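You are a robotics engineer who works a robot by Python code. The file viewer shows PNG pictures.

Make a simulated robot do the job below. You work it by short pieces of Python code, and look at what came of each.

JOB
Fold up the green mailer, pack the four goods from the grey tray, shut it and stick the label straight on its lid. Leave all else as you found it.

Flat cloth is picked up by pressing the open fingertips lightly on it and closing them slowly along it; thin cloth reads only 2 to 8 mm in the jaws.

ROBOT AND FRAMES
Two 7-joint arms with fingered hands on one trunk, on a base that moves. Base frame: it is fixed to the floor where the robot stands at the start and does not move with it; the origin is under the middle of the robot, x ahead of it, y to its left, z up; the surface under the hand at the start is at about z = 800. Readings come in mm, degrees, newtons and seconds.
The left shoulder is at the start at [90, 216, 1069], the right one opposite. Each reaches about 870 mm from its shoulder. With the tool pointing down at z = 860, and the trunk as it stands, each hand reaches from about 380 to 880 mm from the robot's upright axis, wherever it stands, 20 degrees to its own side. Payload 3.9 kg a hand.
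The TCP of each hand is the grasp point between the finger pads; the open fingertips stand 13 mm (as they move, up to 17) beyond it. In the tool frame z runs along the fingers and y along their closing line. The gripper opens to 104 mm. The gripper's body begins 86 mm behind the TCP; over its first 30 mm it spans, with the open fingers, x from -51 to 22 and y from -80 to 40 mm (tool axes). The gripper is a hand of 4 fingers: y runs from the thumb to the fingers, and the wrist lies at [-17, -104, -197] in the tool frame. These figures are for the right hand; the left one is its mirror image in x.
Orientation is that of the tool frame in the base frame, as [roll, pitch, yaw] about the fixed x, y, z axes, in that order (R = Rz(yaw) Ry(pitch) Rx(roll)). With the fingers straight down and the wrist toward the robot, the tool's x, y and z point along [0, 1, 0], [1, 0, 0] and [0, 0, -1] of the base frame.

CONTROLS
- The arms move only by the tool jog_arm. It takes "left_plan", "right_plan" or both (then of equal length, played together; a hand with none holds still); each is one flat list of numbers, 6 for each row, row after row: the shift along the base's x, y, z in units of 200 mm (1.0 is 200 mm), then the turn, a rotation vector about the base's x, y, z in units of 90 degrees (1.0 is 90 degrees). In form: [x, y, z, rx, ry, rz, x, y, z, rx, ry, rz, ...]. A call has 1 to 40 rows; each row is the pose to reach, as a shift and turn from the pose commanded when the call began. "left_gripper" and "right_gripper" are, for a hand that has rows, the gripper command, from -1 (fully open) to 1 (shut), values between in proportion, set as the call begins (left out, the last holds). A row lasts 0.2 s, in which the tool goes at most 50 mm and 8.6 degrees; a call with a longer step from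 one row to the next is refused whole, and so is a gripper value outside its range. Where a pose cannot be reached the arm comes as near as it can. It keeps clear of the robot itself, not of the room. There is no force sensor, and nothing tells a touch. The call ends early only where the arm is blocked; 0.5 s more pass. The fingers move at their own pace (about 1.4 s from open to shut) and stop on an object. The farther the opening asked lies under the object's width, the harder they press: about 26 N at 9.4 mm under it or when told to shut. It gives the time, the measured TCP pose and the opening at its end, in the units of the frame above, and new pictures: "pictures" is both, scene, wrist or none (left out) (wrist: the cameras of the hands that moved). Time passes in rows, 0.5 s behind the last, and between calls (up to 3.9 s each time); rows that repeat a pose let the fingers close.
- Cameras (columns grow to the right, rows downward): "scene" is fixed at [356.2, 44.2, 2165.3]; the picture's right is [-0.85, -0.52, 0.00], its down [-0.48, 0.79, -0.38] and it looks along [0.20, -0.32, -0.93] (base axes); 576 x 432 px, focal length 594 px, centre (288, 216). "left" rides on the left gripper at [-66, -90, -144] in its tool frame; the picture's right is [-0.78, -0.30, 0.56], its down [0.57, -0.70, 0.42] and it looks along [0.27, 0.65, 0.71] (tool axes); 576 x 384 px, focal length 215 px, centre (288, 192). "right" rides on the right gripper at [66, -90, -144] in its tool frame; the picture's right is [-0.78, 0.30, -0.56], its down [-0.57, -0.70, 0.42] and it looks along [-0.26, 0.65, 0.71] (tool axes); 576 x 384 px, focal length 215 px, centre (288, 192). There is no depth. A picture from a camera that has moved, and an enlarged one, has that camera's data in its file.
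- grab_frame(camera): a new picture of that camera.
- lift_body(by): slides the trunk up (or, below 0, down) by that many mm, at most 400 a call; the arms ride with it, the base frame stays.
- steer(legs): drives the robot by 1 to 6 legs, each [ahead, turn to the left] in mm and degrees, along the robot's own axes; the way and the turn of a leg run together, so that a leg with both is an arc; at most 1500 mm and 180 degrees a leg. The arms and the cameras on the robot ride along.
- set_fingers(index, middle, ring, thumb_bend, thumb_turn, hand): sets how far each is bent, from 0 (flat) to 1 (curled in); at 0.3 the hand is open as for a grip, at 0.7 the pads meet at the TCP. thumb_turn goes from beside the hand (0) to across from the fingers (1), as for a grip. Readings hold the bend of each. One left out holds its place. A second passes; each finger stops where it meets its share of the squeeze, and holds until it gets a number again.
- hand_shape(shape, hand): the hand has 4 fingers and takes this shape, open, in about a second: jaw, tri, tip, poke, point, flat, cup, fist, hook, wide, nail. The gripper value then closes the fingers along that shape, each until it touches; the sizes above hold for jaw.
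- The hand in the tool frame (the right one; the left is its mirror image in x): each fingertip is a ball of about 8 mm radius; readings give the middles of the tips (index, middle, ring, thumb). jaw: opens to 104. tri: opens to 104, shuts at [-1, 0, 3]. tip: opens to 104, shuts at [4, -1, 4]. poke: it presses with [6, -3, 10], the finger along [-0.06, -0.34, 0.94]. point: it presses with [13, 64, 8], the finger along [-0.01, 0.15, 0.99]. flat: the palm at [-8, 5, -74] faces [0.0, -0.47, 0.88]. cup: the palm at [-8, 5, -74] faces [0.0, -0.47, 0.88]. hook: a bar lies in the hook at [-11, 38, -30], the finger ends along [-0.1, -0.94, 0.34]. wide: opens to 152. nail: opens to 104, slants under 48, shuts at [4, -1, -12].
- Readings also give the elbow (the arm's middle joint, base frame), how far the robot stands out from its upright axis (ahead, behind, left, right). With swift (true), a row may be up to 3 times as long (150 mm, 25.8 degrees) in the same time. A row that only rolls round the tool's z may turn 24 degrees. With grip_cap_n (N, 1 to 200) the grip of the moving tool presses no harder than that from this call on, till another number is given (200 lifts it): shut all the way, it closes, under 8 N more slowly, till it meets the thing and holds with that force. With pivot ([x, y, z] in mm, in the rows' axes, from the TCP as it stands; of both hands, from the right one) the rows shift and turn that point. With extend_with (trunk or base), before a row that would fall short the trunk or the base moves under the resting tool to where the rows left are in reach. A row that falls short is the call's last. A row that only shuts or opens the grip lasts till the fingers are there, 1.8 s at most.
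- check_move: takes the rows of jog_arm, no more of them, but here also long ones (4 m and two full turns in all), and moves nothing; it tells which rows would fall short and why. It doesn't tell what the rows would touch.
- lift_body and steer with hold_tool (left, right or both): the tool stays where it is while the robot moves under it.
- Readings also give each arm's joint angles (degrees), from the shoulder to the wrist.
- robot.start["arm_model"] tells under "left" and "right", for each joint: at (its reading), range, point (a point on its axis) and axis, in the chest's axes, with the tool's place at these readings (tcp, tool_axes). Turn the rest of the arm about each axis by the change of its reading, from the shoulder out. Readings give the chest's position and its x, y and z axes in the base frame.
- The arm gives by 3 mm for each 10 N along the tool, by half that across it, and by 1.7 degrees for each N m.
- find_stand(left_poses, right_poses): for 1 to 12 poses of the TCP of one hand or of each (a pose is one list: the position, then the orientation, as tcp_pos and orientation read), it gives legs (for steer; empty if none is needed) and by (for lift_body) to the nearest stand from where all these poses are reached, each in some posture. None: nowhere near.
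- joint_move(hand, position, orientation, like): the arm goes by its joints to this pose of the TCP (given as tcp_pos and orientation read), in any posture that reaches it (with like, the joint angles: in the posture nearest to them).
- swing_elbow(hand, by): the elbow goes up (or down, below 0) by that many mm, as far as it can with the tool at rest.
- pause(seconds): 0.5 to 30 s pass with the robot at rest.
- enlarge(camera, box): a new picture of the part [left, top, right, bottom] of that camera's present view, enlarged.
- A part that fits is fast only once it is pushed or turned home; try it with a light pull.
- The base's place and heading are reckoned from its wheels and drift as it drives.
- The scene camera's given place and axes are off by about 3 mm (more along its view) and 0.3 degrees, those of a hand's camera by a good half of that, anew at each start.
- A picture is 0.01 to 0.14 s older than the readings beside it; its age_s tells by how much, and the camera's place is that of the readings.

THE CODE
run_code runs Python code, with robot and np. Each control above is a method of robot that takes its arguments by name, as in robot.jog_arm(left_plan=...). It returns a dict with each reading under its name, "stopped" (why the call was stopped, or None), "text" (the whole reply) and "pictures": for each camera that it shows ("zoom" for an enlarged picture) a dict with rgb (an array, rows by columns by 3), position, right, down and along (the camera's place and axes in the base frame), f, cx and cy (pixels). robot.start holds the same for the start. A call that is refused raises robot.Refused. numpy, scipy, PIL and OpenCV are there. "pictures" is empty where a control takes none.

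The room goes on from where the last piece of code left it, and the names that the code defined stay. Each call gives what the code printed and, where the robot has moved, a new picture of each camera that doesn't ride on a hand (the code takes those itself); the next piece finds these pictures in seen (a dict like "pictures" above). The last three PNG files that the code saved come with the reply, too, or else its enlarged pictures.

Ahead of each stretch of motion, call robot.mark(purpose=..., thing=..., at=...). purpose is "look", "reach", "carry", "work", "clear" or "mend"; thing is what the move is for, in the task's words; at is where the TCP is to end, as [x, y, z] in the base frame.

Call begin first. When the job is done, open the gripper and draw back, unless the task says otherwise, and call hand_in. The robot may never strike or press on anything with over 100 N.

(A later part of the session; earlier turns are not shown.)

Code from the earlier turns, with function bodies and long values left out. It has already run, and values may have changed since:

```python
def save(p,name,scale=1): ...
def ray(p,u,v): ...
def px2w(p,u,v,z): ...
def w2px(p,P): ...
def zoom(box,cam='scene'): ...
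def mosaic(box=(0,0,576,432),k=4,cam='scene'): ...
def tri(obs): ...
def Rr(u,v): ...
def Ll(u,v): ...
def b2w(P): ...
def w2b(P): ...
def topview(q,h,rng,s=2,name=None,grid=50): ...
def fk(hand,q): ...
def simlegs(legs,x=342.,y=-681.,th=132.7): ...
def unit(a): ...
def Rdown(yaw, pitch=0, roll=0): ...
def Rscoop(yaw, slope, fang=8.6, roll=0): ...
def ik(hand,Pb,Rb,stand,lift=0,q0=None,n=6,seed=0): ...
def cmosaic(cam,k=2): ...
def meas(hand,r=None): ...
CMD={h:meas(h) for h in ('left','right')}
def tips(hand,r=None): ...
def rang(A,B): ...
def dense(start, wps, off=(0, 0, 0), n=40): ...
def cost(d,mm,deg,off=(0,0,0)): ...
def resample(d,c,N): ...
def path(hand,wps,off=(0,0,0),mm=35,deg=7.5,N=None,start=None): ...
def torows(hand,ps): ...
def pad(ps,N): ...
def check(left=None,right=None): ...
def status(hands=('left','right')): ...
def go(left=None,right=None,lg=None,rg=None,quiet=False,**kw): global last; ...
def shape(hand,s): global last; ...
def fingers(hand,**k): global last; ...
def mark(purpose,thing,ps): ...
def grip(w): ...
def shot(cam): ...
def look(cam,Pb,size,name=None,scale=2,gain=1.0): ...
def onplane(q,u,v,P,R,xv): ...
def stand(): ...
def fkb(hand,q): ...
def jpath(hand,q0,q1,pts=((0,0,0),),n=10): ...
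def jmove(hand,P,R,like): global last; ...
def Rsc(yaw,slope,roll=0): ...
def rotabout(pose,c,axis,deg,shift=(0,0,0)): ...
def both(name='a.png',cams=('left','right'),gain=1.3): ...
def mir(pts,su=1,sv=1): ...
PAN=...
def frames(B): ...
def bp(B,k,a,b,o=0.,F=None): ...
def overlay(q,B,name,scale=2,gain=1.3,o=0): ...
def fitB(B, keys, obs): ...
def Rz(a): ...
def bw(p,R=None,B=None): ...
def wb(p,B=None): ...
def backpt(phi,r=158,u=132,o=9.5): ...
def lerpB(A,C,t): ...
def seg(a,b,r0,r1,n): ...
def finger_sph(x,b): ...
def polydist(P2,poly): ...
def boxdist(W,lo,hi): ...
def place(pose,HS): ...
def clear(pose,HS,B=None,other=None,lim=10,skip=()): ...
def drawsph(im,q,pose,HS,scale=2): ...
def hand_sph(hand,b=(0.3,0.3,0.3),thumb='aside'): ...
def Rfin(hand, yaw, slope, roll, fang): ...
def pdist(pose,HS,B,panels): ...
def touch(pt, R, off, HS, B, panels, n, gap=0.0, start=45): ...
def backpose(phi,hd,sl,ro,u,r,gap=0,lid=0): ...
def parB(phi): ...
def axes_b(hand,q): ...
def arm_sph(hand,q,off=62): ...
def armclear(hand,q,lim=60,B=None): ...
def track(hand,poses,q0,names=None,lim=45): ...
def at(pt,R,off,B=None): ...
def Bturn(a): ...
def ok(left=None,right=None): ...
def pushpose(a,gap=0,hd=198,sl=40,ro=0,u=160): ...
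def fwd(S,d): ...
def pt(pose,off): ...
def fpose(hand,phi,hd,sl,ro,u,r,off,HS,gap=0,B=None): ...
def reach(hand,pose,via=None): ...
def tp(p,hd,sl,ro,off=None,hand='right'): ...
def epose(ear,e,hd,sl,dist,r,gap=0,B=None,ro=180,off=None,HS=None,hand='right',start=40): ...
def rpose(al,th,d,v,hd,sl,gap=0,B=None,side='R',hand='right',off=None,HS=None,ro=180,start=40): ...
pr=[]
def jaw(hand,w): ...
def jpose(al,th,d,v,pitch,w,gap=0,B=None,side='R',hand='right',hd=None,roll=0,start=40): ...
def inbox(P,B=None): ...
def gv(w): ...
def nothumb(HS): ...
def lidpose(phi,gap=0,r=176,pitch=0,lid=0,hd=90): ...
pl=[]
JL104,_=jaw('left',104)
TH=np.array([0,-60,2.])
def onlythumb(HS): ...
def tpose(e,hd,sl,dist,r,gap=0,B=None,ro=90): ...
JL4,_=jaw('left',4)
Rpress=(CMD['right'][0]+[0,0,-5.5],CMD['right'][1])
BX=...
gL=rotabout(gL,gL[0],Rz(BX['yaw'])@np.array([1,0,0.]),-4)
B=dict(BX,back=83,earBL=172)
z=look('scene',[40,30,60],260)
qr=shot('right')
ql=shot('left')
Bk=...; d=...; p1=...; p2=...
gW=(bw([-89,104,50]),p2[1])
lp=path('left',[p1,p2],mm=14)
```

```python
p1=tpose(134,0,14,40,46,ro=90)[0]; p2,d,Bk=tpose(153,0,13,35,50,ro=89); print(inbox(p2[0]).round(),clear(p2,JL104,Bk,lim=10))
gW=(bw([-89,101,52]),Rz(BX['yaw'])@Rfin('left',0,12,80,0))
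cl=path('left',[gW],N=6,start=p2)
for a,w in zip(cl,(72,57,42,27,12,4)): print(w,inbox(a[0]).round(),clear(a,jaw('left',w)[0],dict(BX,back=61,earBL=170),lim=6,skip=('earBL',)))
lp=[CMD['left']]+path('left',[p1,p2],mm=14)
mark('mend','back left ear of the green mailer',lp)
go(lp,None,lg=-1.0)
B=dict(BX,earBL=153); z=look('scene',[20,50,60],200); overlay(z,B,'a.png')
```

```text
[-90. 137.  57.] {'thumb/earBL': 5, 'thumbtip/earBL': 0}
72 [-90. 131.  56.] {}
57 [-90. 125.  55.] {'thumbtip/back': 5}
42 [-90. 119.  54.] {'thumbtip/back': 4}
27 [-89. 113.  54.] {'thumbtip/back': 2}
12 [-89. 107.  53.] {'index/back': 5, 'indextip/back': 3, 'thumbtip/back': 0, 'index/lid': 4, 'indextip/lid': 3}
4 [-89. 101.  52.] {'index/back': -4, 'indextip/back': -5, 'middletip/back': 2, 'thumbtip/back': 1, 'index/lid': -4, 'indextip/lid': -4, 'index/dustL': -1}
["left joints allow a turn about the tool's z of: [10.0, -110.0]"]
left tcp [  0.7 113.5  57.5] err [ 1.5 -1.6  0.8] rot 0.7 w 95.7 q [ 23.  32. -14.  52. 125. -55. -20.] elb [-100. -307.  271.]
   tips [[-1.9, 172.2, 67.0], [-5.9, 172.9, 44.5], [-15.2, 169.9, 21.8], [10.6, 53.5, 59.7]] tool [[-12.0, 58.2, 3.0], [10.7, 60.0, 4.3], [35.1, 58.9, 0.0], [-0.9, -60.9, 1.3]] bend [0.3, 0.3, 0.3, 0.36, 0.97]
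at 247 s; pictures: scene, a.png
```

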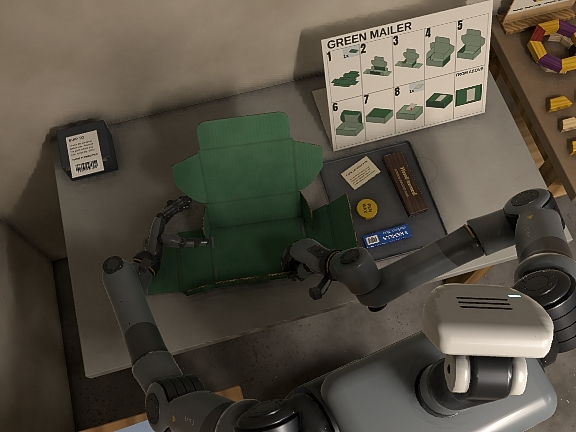

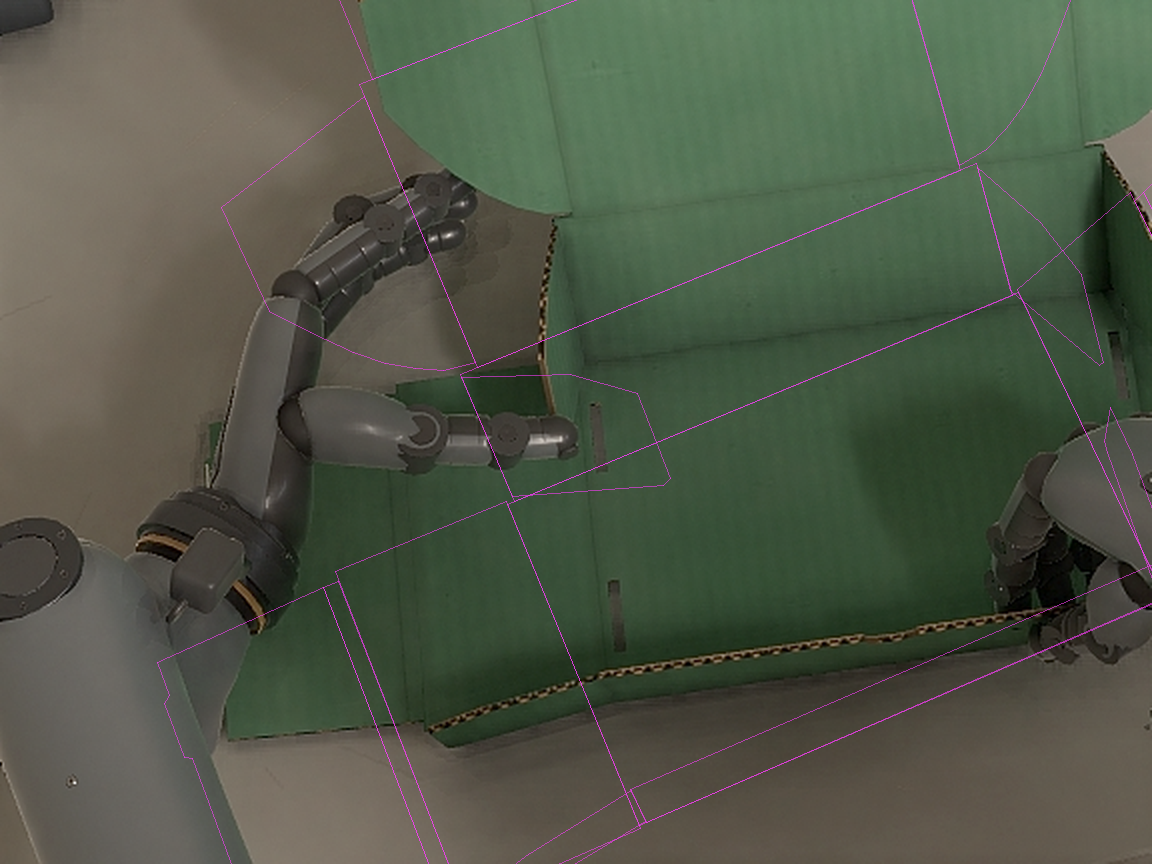

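```python
qr=shot('right'); ql=shot('left'); z2=look('scene',[120,40,60],300); save(z2,'a.png',2); save(qr,'b.png',2)
BX=fitB(dict(BX,x=125,y=12,yaw=-7,earBL=72),['x','y','yaw','front','back','earBL'],[(z,'base',-111.5,40,599,437),(z,'base',-111.5,-40,616,615),(z,'base',111.5,40,1119,365),(z,'inL',-273.5,-69.5,227,740),(z,'earFL',-185,-132,429,730),(z,'back',114.5,150,1103,146),(z,'back',-114.5,150,555,217),(z,'earBL',-185,132,541,358),(z,'outL',-193.5,76.5,397,384),(z,'front',-114.5,-150.5,597,675)])
overlay(z2,BX,'c.png'); print(clear(meas('left'),JL104,BX,lim=15)); status()
```

```text
{'x': 129.5, 'y': 15.2, 'yaw': -7.6, 'front': 81.6, 'back': 58.6, 'earBL': 82.4} res mm [0.7 0.6 0.5 0.6 0.1 0.5 0.6 0.3 0.8 0.6]
{'thumb/earBL': 3, 'thumbtip/earBL': -6, 'index/dustL': 12, 'indextip/dustL': 13, 'ring/table': 15, 'ringtip/table': 13}
left tcp [  0.7 113.5  57.5] err [ 1.5 -1.6  0.8] rot 0.7 w 95.7 q [ 23.  32. -14.  52. 125. -55. -20.] elb [-100. -307.  271.]
   tips [[-1.9, 172.2, 67.0], [-5.9, 172.9, 44.5], [-15.2, 169.9, 21.8], [10.6, 53.5, 59.7]] tool [[-12.0, 58.2, 3.0], [10.7, 60.0, 4.3], [35.1, 58.9, 0.0], [-0.9, -60.9, 1.3]] bend [0.3, 0.3, 0.3, 0.36, 0.97]
right tcp [177.6 -73.4  53.7] err [0.9 3.8 2.2] rot 1.3 w 0.0 q [ 38.  43. -90. 116.  -6. -54. 110.] elb [ 629. -170.  315.]
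   tips [[166.5, -66.5, 53.0], [184.8, -65.5, 45.8], [204.4, -65.8, 44.6], [176.5, -80.6, 50.8]] tool [[7.8, 9.7, 4.0], [-11.4, 5.5, 4.0], [-29.3, -0.2, -1.9], [1.8, -6.6, 3.7]] bend [0.68, 0.71, 0.72, 0.7, 1.0]
at 249 s; pictures: a.png, b.png, c.png
```

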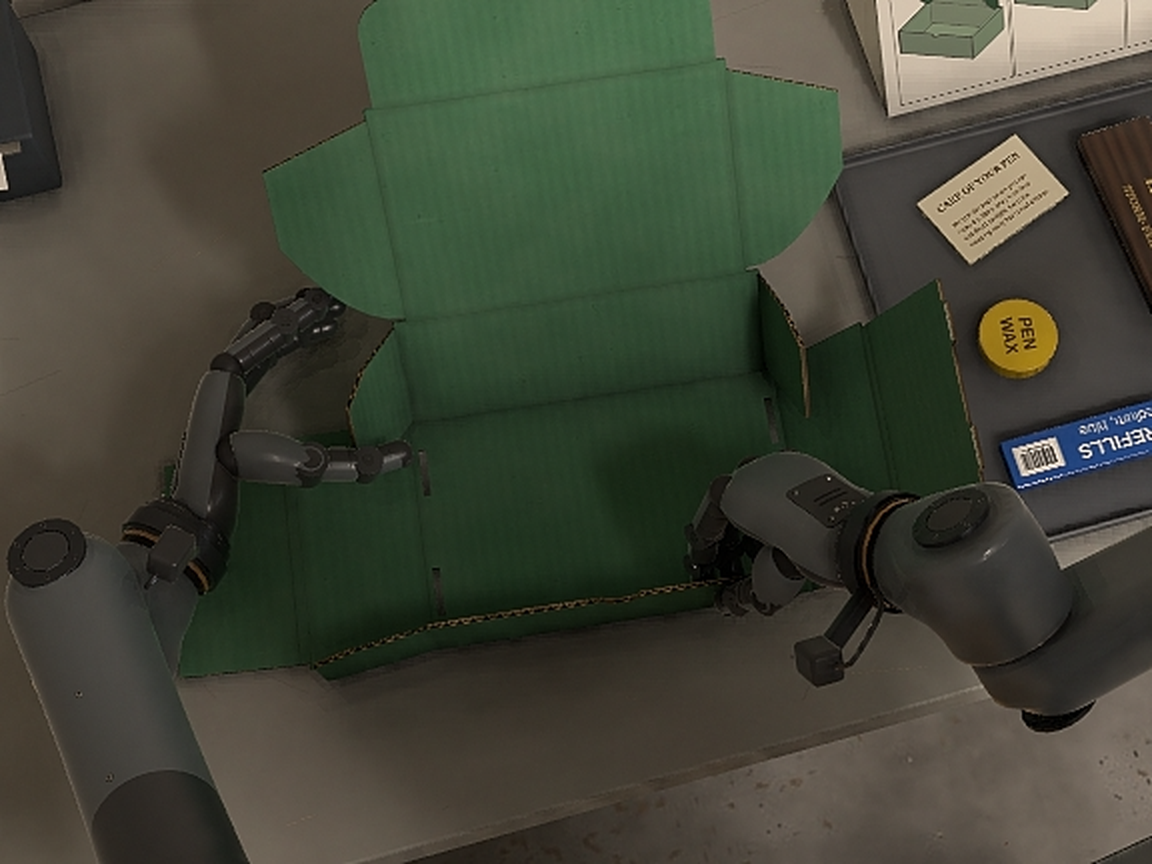

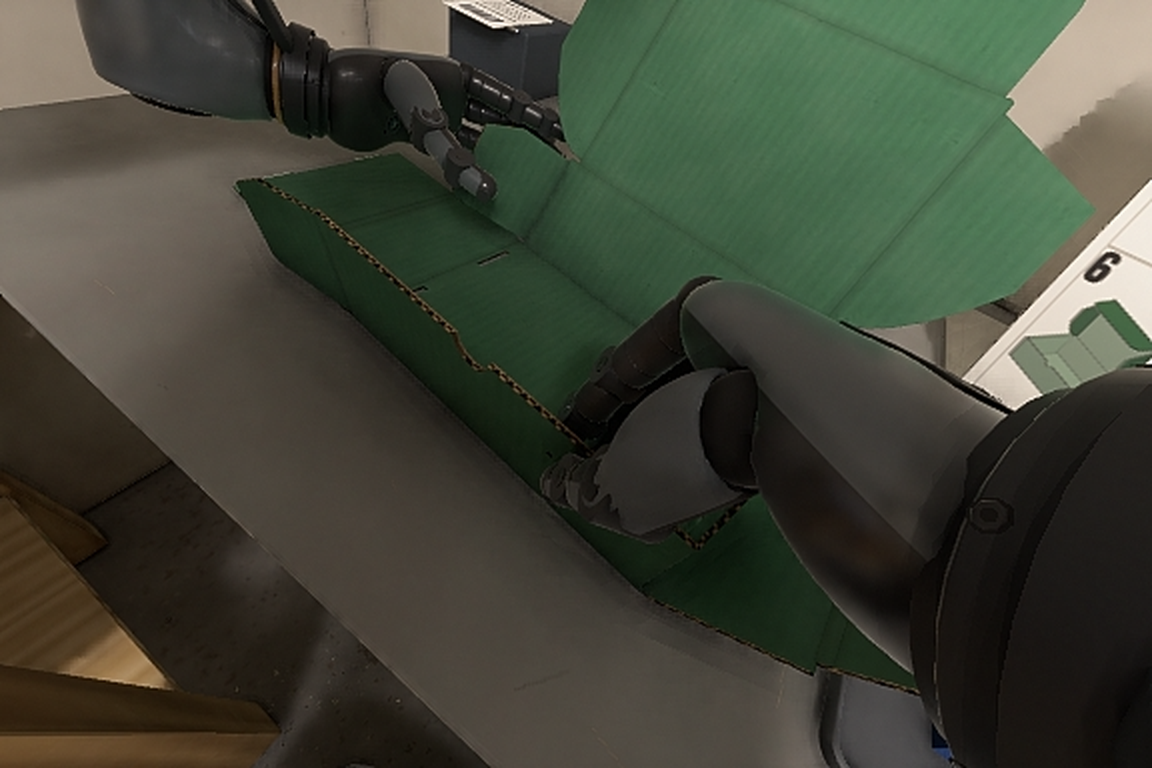

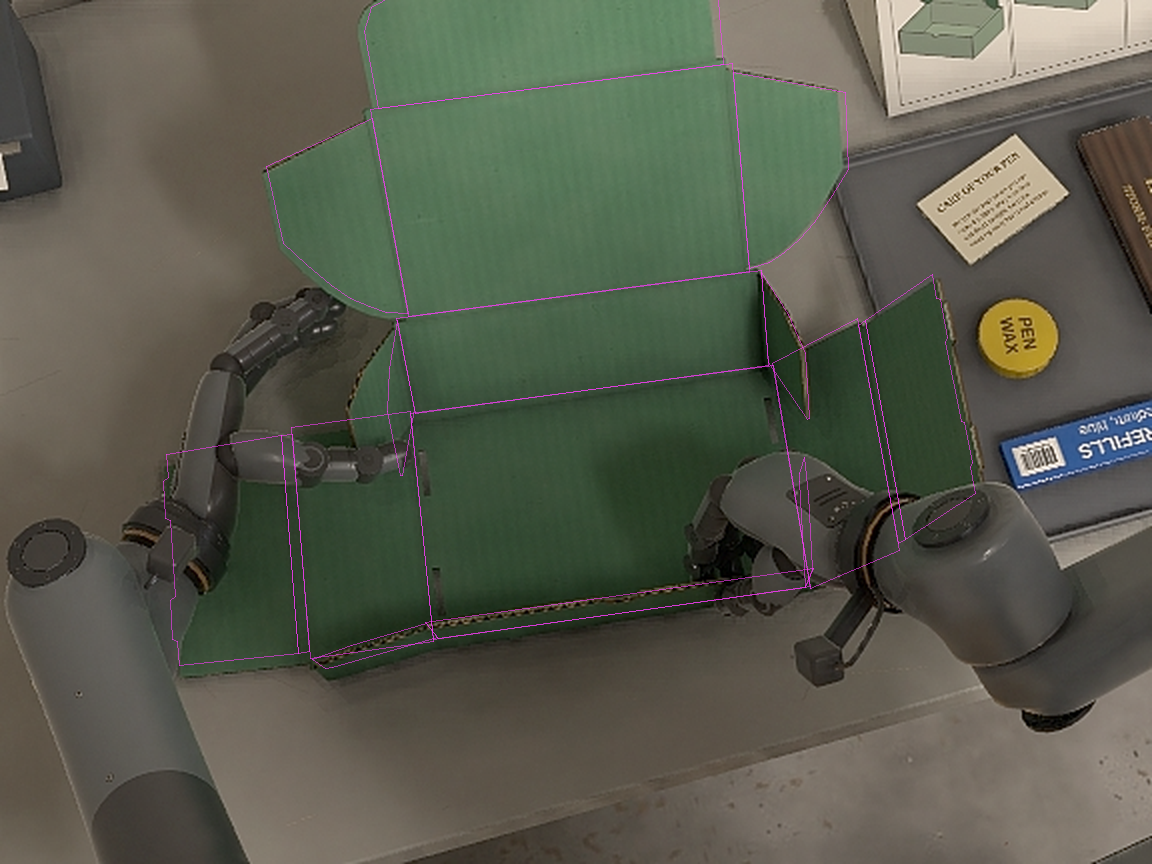

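```python
import inspect
print(BX)
print(CMD)
status()
```

```text
{'front': np.float64(81.55936198567049), 'back': np.float64(58.64921633365777), 'lid': -2, 'tuck': 0, 'earFR': np.float64(84.57473663934077), 'earBR': np.float64(76.87098049964693), 'dustR': 0, 'outR': np.float64(46.84338982964554), 'strR': 8, 'inR': np.float64(5.640150026187639), 'earFL': np.float64(-7.933543251034042), 'earBL': np.float64(82.44557078402003), 'dustL': 0.0, 'outL': 0.0, 'strL': 0.0, 'inL': 0.0, 'x': np.float64(129.46786082001557), 'y': np.float64(15.154771355815555), 'z': 1.5, 'yaw': np.float64(-7.56589900731242), 'pitch': 0, 'roll': 0}
{'left': (array([ -0.8210036 , 115.11244559,  56.73313056]), array([[-0.2200416 , -0.14821903,  0.96416431],
       [-0.04973774,  0.98880835,  0.14065636],
       [-0.97422166, -0.0170051 , -0.22495105]])), 'right': (array([176.72922153, -77.26256149,  51.5       ]), array([[-8.86586976e-01, -2.92665591e-01, -3.58204390e-01],
       [-2.71354811e-01,  9.56214856e-01, -1.09634460e-01],
       [ 3.74606593e-01,  8.32667268e-17, -9.27183855e-01]]))}
left tcp [  0.7 113.5  57.5] err [ 1.5 -1.6  0.8] rot 0.7 w 95.7 q [ 23.  32. -14.  52. 125. -55. -20.] elb [-100. -307.  271.]
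   tips [[-1.9, 172.2, 67.0], [-5.9, 172.9, 44.5], [-15.2, 169.9, 21.8], [10.6, 53.5, 59.7]] tool [[-12.0, 58.2, 3.0], [10.7, 60.0, 4.3], [35.1, 58.9, 0.0], [-0.9, -60.9, 1.3]] bend [0.3, 0.3, 0.3, 0.36, 0.97]
right tcp [177.6 -73.4  53.7] err [0.9 3.8 2.2] rot 1.3 w 0.0 q [ 38.  43. -90. 116.  -6. -54. 110.] elb [ 629. -170.  315.]
   tips [[166.5, -66.5, 53.0], [184.8, -65.5, 45.8], [204.4, -65.8, 44.6], [176.5, -80.6, 50.8]] tool [[7.8, 9.7, 4.0], [-11.4, 5.5, 4.0], [-29.3, -0.2, -1.9], [1.8, -6.6, 3.7]] bend [0.68, 0.71, 0.72, 0.7, 1.0]
at 249 s; pictures: none, as the robot has not moved
```

```python
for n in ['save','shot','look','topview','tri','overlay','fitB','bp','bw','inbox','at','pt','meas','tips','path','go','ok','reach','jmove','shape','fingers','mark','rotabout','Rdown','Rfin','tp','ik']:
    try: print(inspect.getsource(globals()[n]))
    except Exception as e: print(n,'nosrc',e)
BX['earBL']=62
q=look('scene',[60,60,30],520,'s')
pl=shot('left'); pr=shot('right')
overlay(pl,BX,'ol'); overlay(pr,BX,'or')
```

```text
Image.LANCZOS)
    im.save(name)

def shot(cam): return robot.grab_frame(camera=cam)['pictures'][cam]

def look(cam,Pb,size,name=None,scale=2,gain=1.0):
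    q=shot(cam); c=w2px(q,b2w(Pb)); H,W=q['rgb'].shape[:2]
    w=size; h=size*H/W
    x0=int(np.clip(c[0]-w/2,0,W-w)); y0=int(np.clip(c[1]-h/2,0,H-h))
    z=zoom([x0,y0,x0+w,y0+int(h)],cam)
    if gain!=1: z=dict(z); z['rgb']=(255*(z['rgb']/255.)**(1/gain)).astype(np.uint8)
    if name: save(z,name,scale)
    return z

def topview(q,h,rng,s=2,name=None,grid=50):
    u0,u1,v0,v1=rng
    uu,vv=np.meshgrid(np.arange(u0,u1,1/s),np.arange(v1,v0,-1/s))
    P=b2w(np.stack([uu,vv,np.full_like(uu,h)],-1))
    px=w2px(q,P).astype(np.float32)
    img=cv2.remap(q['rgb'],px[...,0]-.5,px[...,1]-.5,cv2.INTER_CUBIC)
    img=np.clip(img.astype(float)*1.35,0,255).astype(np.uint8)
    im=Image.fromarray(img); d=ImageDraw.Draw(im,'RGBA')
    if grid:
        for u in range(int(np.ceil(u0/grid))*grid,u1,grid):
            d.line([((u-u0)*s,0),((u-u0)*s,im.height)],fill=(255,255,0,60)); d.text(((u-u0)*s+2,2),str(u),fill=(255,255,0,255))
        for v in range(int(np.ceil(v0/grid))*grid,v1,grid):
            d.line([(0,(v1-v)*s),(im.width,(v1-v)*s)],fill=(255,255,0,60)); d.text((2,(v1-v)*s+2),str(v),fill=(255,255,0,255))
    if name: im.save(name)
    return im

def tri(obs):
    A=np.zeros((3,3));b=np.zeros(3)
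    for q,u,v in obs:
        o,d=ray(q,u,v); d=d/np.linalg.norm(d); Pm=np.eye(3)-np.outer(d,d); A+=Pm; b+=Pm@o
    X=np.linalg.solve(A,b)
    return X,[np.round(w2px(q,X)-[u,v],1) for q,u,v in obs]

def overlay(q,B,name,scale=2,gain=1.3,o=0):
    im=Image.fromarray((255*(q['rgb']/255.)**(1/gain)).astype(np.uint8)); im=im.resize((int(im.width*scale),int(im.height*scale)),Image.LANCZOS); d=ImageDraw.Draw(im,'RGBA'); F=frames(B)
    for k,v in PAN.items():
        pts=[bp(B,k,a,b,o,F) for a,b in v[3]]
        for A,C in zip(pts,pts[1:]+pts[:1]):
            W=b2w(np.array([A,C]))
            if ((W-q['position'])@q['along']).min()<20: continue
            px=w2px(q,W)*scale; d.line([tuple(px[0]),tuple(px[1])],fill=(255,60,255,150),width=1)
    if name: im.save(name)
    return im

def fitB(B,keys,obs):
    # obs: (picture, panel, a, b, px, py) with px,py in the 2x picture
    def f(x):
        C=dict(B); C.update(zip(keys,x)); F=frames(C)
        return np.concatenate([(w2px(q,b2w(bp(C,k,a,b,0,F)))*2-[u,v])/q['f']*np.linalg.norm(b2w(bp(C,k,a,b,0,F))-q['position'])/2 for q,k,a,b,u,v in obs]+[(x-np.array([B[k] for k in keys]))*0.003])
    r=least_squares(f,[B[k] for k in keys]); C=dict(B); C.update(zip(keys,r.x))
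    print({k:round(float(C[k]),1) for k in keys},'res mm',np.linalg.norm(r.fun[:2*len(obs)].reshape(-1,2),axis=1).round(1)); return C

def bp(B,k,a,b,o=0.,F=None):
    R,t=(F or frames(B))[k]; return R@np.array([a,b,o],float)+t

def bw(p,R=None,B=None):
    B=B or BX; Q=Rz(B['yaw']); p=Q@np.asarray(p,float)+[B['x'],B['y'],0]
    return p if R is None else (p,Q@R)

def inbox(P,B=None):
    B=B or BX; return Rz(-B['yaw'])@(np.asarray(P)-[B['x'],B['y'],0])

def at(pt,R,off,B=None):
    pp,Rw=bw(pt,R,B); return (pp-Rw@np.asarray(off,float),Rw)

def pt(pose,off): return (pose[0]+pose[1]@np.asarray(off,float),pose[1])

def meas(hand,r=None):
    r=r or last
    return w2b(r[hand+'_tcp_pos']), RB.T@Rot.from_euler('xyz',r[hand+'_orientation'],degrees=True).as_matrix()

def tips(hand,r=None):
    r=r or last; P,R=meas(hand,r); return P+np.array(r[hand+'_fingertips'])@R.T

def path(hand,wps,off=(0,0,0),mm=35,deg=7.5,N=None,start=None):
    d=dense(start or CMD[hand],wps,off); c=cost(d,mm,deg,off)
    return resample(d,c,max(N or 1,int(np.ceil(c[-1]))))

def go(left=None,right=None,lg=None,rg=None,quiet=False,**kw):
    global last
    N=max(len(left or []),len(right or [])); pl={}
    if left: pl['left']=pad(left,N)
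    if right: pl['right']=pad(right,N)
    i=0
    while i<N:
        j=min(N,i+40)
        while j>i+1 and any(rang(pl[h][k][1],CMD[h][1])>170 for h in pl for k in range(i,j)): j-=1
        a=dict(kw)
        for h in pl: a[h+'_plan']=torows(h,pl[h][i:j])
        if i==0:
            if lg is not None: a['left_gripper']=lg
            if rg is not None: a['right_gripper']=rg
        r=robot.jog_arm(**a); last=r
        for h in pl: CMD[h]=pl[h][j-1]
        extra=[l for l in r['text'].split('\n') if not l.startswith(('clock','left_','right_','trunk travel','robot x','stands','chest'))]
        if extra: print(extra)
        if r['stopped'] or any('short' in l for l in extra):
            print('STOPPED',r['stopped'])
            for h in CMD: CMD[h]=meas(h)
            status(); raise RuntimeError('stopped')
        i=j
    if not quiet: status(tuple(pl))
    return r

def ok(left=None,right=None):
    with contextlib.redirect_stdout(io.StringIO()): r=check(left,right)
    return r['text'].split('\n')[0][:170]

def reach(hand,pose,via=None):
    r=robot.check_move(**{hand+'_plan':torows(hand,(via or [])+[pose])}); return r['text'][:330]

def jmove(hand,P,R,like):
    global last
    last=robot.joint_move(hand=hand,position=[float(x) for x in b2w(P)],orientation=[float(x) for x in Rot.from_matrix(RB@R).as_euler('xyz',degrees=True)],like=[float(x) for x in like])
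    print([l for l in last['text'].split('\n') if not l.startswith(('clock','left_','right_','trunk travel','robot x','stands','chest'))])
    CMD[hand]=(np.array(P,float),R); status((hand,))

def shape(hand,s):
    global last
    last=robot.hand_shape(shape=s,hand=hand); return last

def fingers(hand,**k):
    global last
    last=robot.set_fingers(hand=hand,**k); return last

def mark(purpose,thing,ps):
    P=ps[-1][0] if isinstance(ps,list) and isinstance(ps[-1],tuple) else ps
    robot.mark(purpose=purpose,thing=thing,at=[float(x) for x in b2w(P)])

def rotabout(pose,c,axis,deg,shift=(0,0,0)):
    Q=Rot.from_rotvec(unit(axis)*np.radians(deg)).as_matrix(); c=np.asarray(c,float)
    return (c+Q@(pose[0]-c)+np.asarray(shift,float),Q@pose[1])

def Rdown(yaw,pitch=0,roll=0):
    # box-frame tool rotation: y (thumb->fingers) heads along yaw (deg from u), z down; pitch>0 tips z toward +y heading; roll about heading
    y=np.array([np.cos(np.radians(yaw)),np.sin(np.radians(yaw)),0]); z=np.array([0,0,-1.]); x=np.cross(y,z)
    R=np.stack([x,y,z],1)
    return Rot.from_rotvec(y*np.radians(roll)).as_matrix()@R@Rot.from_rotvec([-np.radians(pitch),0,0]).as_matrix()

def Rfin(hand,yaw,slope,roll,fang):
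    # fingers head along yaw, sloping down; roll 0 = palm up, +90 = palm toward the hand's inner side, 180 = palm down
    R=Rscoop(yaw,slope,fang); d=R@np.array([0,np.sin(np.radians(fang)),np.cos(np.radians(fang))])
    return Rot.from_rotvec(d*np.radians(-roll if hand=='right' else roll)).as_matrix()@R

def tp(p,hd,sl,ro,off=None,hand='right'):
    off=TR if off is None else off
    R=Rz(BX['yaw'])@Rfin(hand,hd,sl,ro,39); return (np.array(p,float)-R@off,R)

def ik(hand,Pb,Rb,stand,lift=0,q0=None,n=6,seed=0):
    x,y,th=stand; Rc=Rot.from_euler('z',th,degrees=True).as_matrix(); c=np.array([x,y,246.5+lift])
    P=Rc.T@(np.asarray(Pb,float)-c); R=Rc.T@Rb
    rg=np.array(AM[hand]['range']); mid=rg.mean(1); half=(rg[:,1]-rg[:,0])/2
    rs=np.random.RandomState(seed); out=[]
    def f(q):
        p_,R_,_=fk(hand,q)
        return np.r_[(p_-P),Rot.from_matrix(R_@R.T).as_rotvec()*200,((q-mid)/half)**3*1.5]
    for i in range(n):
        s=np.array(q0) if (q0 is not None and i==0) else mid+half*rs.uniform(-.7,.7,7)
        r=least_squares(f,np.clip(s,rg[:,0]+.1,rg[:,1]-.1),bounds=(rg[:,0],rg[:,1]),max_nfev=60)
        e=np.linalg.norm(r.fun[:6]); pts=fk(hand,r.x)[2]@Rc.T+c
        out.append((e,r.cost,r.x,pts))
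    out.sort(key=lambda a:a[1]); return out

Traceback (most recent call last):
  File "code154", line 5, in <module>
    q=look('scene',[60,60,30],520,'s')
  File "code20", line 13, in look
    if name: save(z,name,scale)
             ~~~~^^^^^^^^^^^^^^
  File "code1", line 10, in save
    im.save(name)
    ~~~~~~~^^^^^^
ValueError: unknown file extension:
at 251 s; pictures: 583_zoom.png
```

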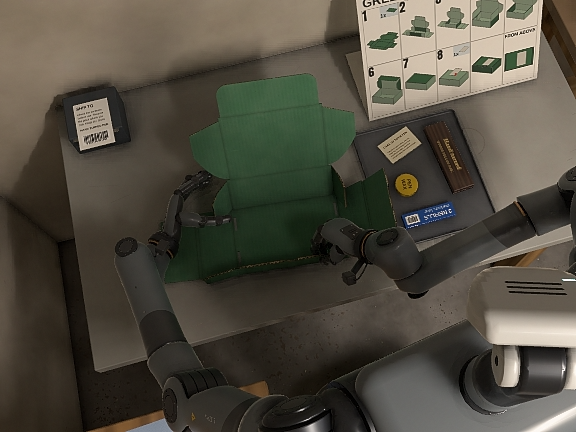

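```python
BX['earBL']=62
q=look('scene',[120,80,30],270); overlay(q,BX,'os.png')
pl=shot('left'); pr=shot('right')
overlay(pl,BX,'ol.png'); overlay(pr,BX,'or.png')
```

```text
at 252 s; pictures: os.png, ol.png, or.png
```

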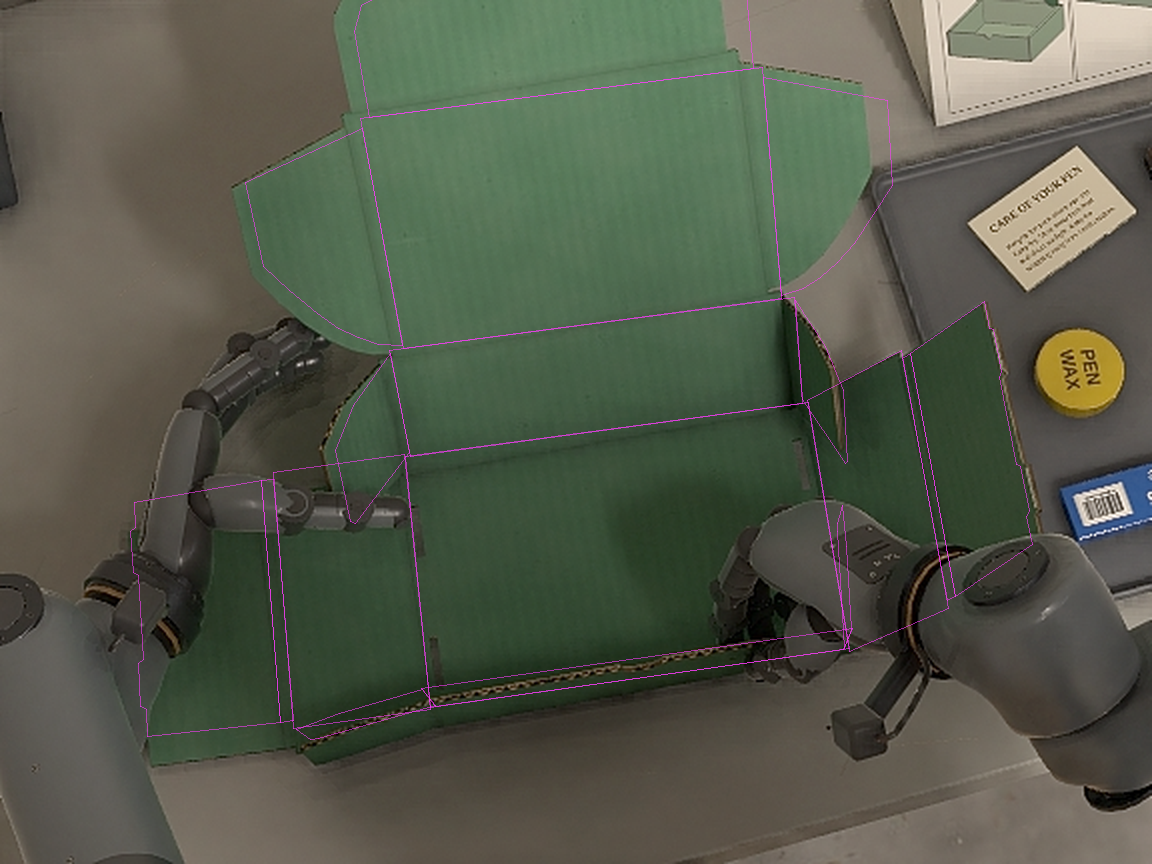

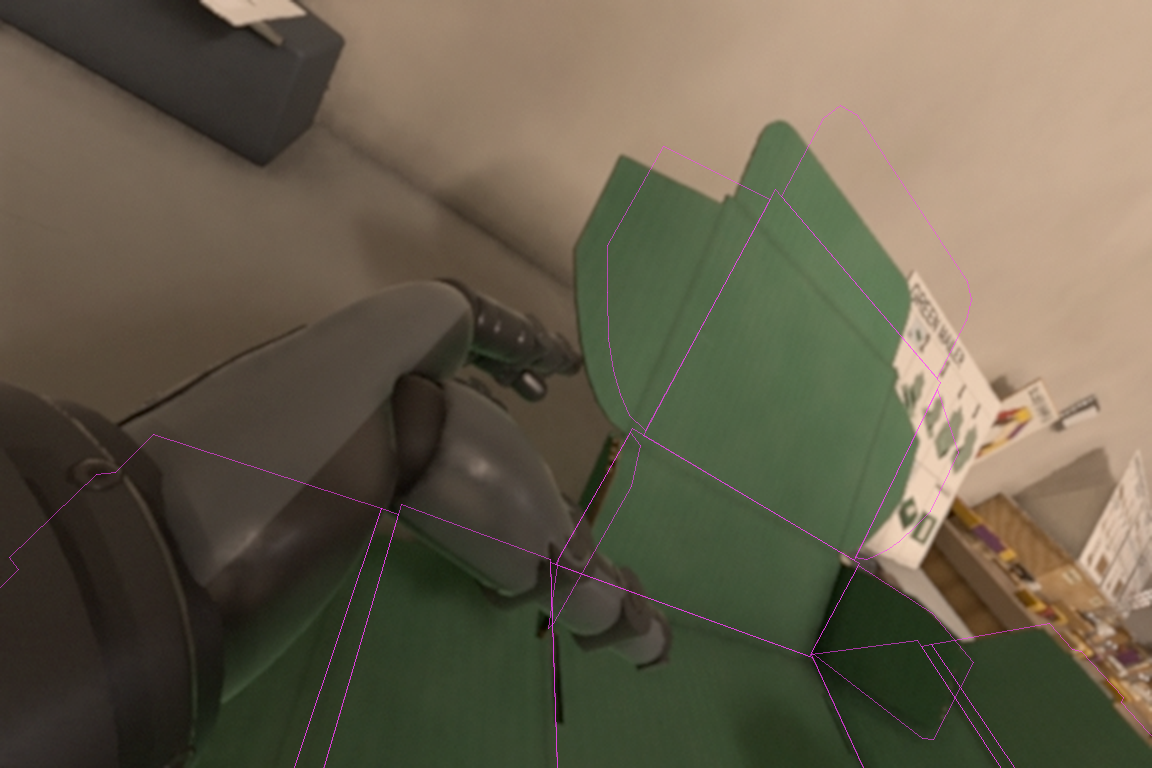

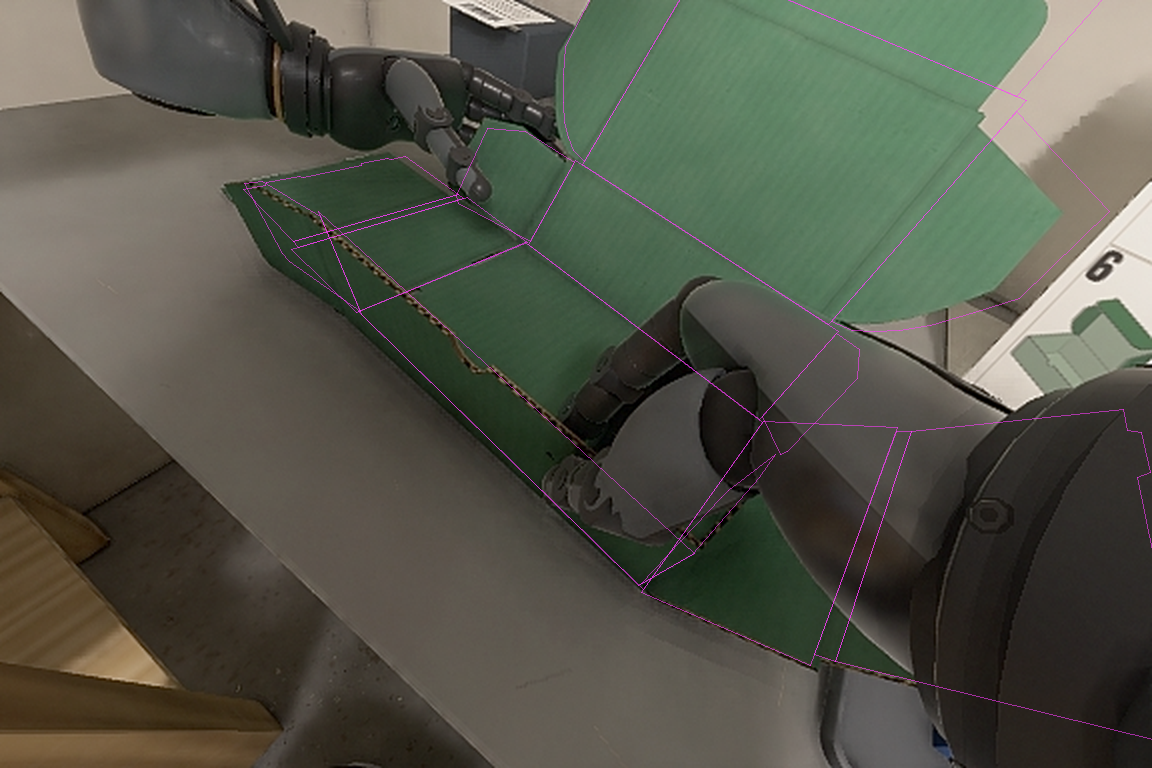

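```python
obs=[(q,'dustL',-173,267,232,187),(q,'dustR',173,267,862,83),(q,'inL',-273.5,-69.5,150,766),(q,'inR',273.5,69.5,985,302),(q,'base',-117.5,75,407,458),
(pl,'dustL',-173,267,622,155),(pl,'base',117.5,75,810,655),(pr,'dustR',173,267,1060,212),(pr,'base',117.5,-75,643,592),(pr,'inL',-273.5,-69.5,222,190),(q,'lid',-107,296,345,114),(q,'lid',107,296,737,51),(pl,'lid',-107,296,728,195),(pr,'lid',107,296,981,112)]
B1=fitB(BX,['x','y','yaw','back','lid','outR'],obs)
B2=fitB(BX,['x','y','yaw','back','lid','outR','pitch','roll','z'],obs)
overlay(q,B2,'os.png');overlay(pl,B2,'ol.png'); overlay(pr,B2,'or.png')
```

```text
{'x': 126.1, 'y': 11.6, 'yaw': -5.4, 'back': 52.8, 'lid': -3.0, 'outR': 43.3} res mm [2.1 0.6 2.6 1.6 9.8 2.2 2.3 2.1 1.9 3.8 1.6 0.1 2.6 4.4]
{'x': 126.1, 'y': 10.9, 'yaw': -5.6, 'back': 54.6, 'lid': -5.6, 'outR': 43.1, 'pitch': -0.6, 'roll': -0.4, 'z': 3.2} res mm [2.2 0.8 2.9 2.3 9.8 0.9 0.8 1.8 2.1 2.7 2.  0.7 1.  3.7]
at 252 s; pictures: os.png, ol.png, or.png
```

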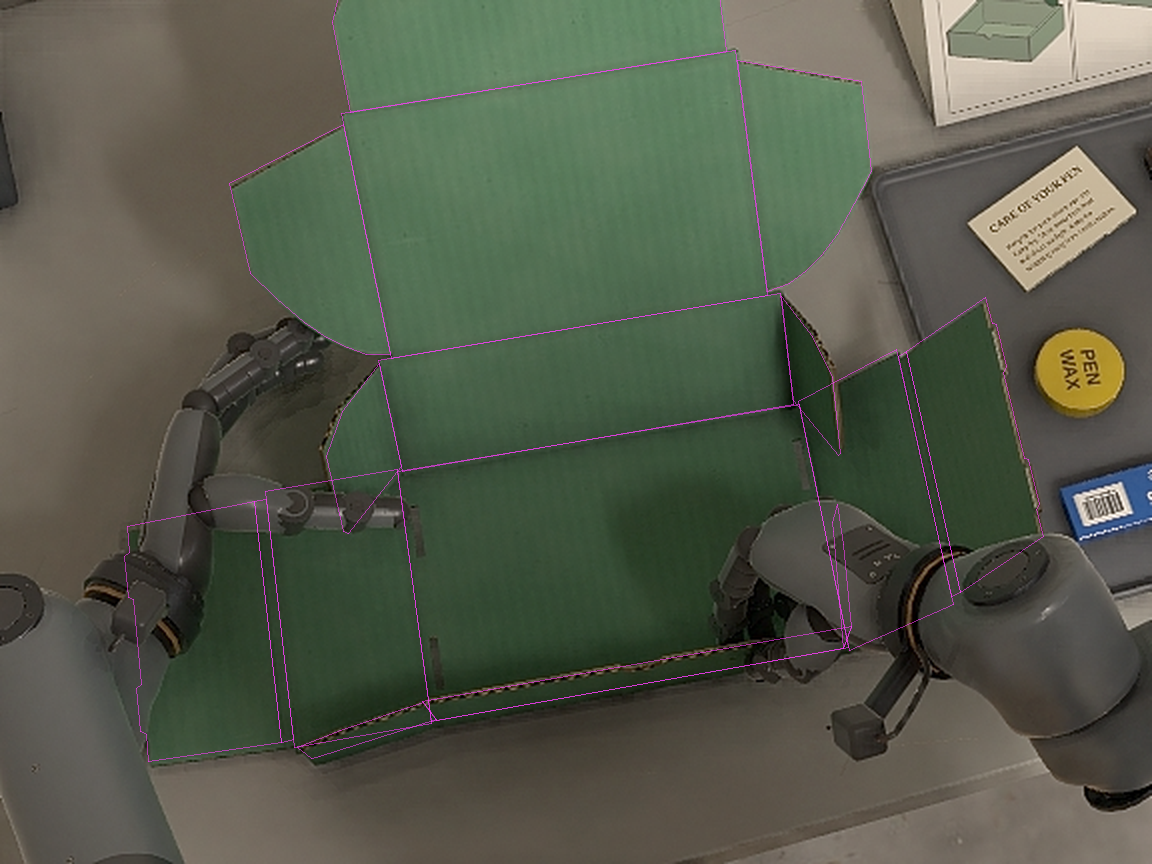

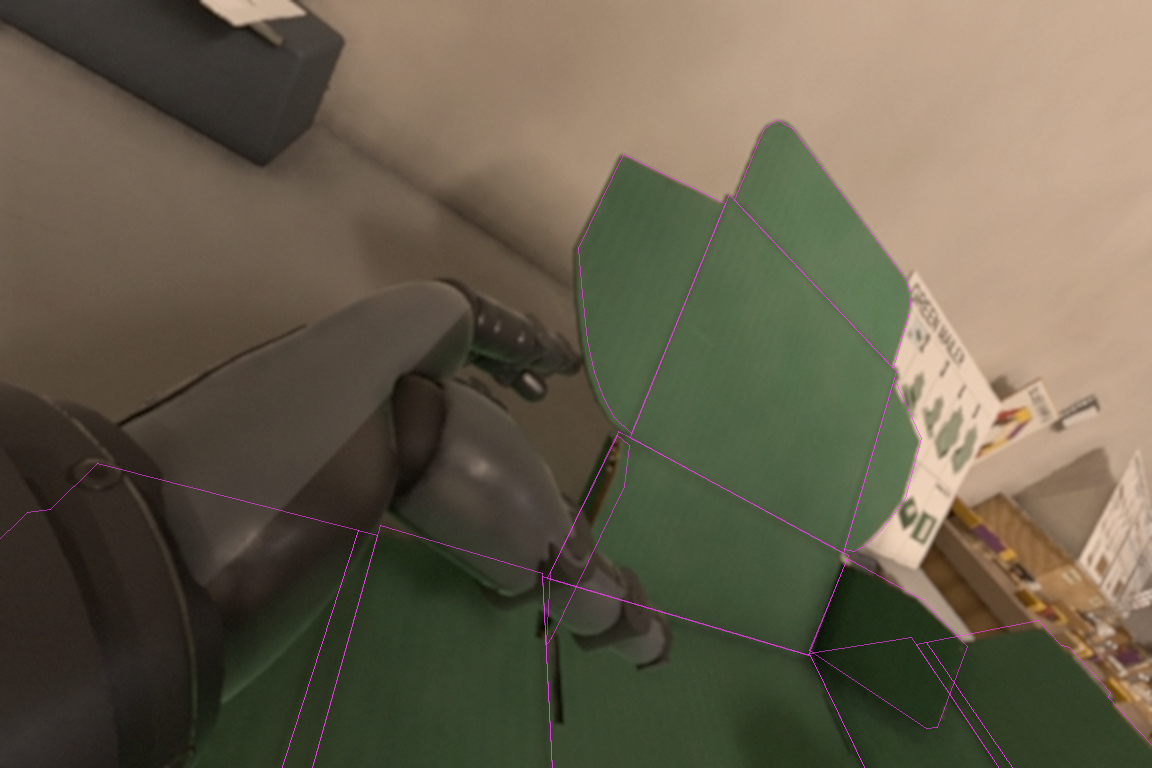

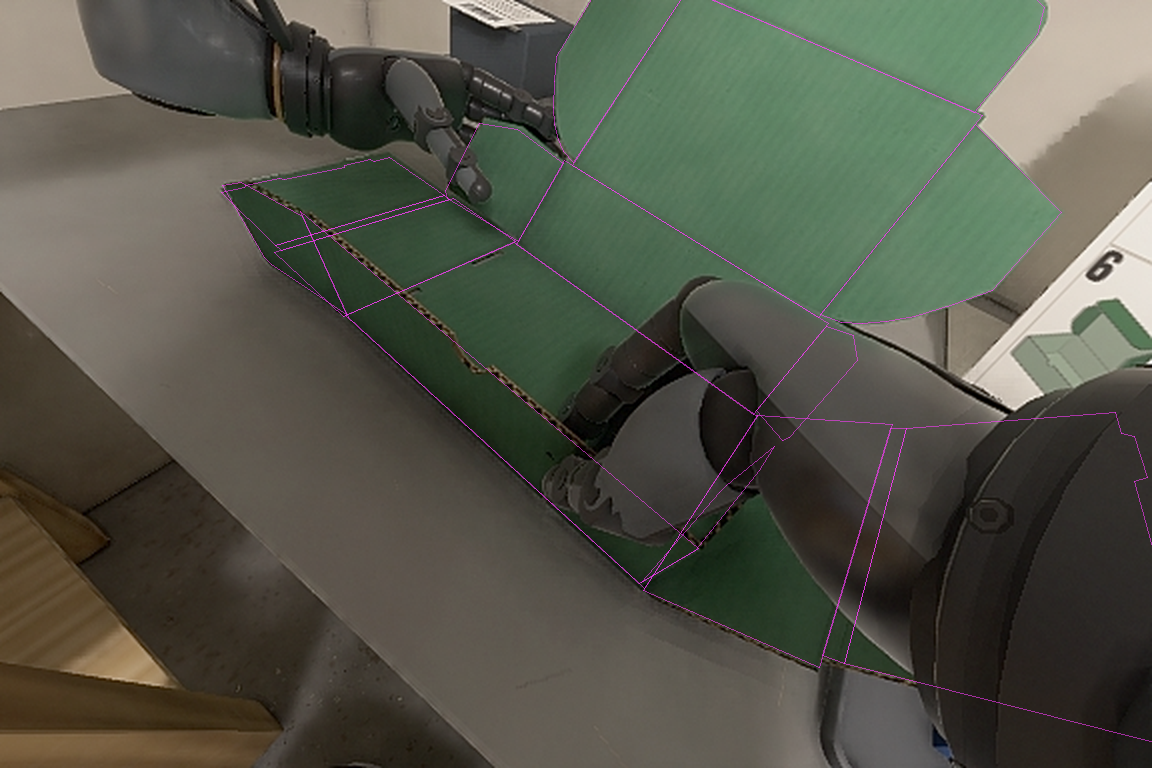

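```python
BX=dict(B1); BX['earBL']=62; BX['front']=83
Pm,Rm=meas('left')
print('now',clear((Pm,Rm),JL104,BX,lim=14))
print('thumb box',inbox(tips('left')[3]).round(1),'fingers',[inbox(t).round() for t in tips('left')[:3]])
for a,b in PAN['earBL'][3]: print((a,b),inbox(bp(BX,'earBL',a,b)).round())
keys=[(50,9,21,50,44),(70,6,18,48,40),(95,3,16,46,40),(120,1,15,44,40),(138,0,14,40,42),(155,0,13,36,44),(168,0,13,33,46)]
PS=[]
for k in keys:
    pose,d,Bk=tpose(*k); PS.append(pose)
    print(k,'tcp',inbox(pose[0]).round(),'th',inbox(pt(pose,TH)[0]).round(),d,clear(pose,JL104,Bk,lim=12))
q0=[23,32,-14,52,125,-55,-20]
track('left',PS,q0)
```

```text
now {'thumb/earBL': 1, 'index/dustL': 2, 'indextip/dustL': 8, 'ringtip/table': 13}
thumb box [-119.    30.7   59.7] fingers [array([-143.,  148.,   67.]), array([-147.,  148.,   45.]), array([-156.,  144.,   22.])]
(-114.5, 78) [-115.   77.    4.]
(-181, 78) [-146.   30.   39.]
(-185, 82) [-148.   30.   45.]
(-185, 132) [-148.   60.   85.]
(-160, 145) [-136.   85.   82.]
(-114.5, 148) [-115.  119.   60.]
(50, 9, 21, 50, 44) tcp [-166.  135.   57.] th [-154.   76.   56.] (np.float64(0.03200000000001424), 'thumbtip/earBL', array([-165.,  119.])) {'thumb/earBL': 6, 'thumbtip/earBL': 0}
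(70, 6, 18, 48, 40) tcp [-149.  125.   59.] th [-140.   66.   59.] (np.float64(0.03200000000000891), 'thumbtip/earBL', array([-163.,  115.])) {'thumb/earBL': 10, 'thumbtip/earBL': 0}
(95, 3, 16, 46, 40) tcp [-126.  122.   62.] th [-120.   62.   62.] (np.float64(0.03200000000000003), 'thumbtip/earBL', array([-161.,  115.])) {'thumbtip/earBL': 0, 'index/dustL': 3}
(120, 1, 15, 44, 40) tcp [-104.  125.   60.] th [-101.   65.   59.] (np.float64(0.03200000000000358), 'thumbtip/earBL', array([-159.,  115.])) {'thumb/earBL': 11, 'thumbtip/earBL': 0, 'index/dustL': -1, 'palm/dustL': 11}
(138, 0, 14, 40, 42) tcp [-93. 133.  56.] th [-91.  73.  56.] (np.float64(0.03200000000002312), 'thumbtip/earBL', array([-155.,  117.])) {'thumb/earBL': 8, 'thumbtip/earBL': 0, 'index/dustL': 4, 'palm/dustL': 1}
(155, 0, 13, 36, 44) tcp [-88. 142.  52.] th [-86.  82.  51.] (np.float64(0.03200000000001957), 'thumbtip/earBL', array([-151.,  119.])) {'thumb/earBL': 5, 'thumbtip/earBL': 0, 'palm/dustL': 2, 'ring/table': 10, 'ringtip/table': 9}
(168, 0, 13, 33, 46) tcp [-86. 150.  49.] th [-84.  90.  48.] (np.float64(0.03200000000000003), 'thumbtip/earBL', array([-148.,  121.])) {'thumb/back': 6, 'thumbtip/back': 7, 'thumb/earBL': 2, 'thumbtip/earBL': 0, 'palm/dustL': 8, 'ring/table': 7, 'ringtip/table': 6}
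0 4.8 [ 44.  22.  15.  21.  89. -68. -29.] elb [ -63. -209.  320.] wr [-205.   41.  115.] {}
1 4.8 [ 44.  21.  17.  21.  89. -72. -30.] elb [ -60. -209.  317.] wr [-198.   39.  108.] {}
2 4.4 [ 44.  20.  17.  21.  89. -74. -29.] elb [ -53. -207.  315.] wr [-182.   44.  104.] {}
3 6.3 [ 44.  18.  16.  21.  89. -74. -29.] elb [ -44. -205.  313.] wr [-164.   50.  100.] {}
4 12.4 [ 45.  17.  16.  21.  89. -73. -29.] elb [ -39. -202.  313.] wr [-151.   54.   99.] {}
5 18.6 [ 45.  16.  16.  21.  89. -72. -29.] elb [ -35. -201.  312.] wr [-142.   56.   96.] {}
6 22.9 [ 45.  16.  15.  21.  89. -70. -29.] elb [ -32. -200.  312.] wr [-137.   59.   97.] {}
at 252 s; pictures: none, as the robot has not moved
```

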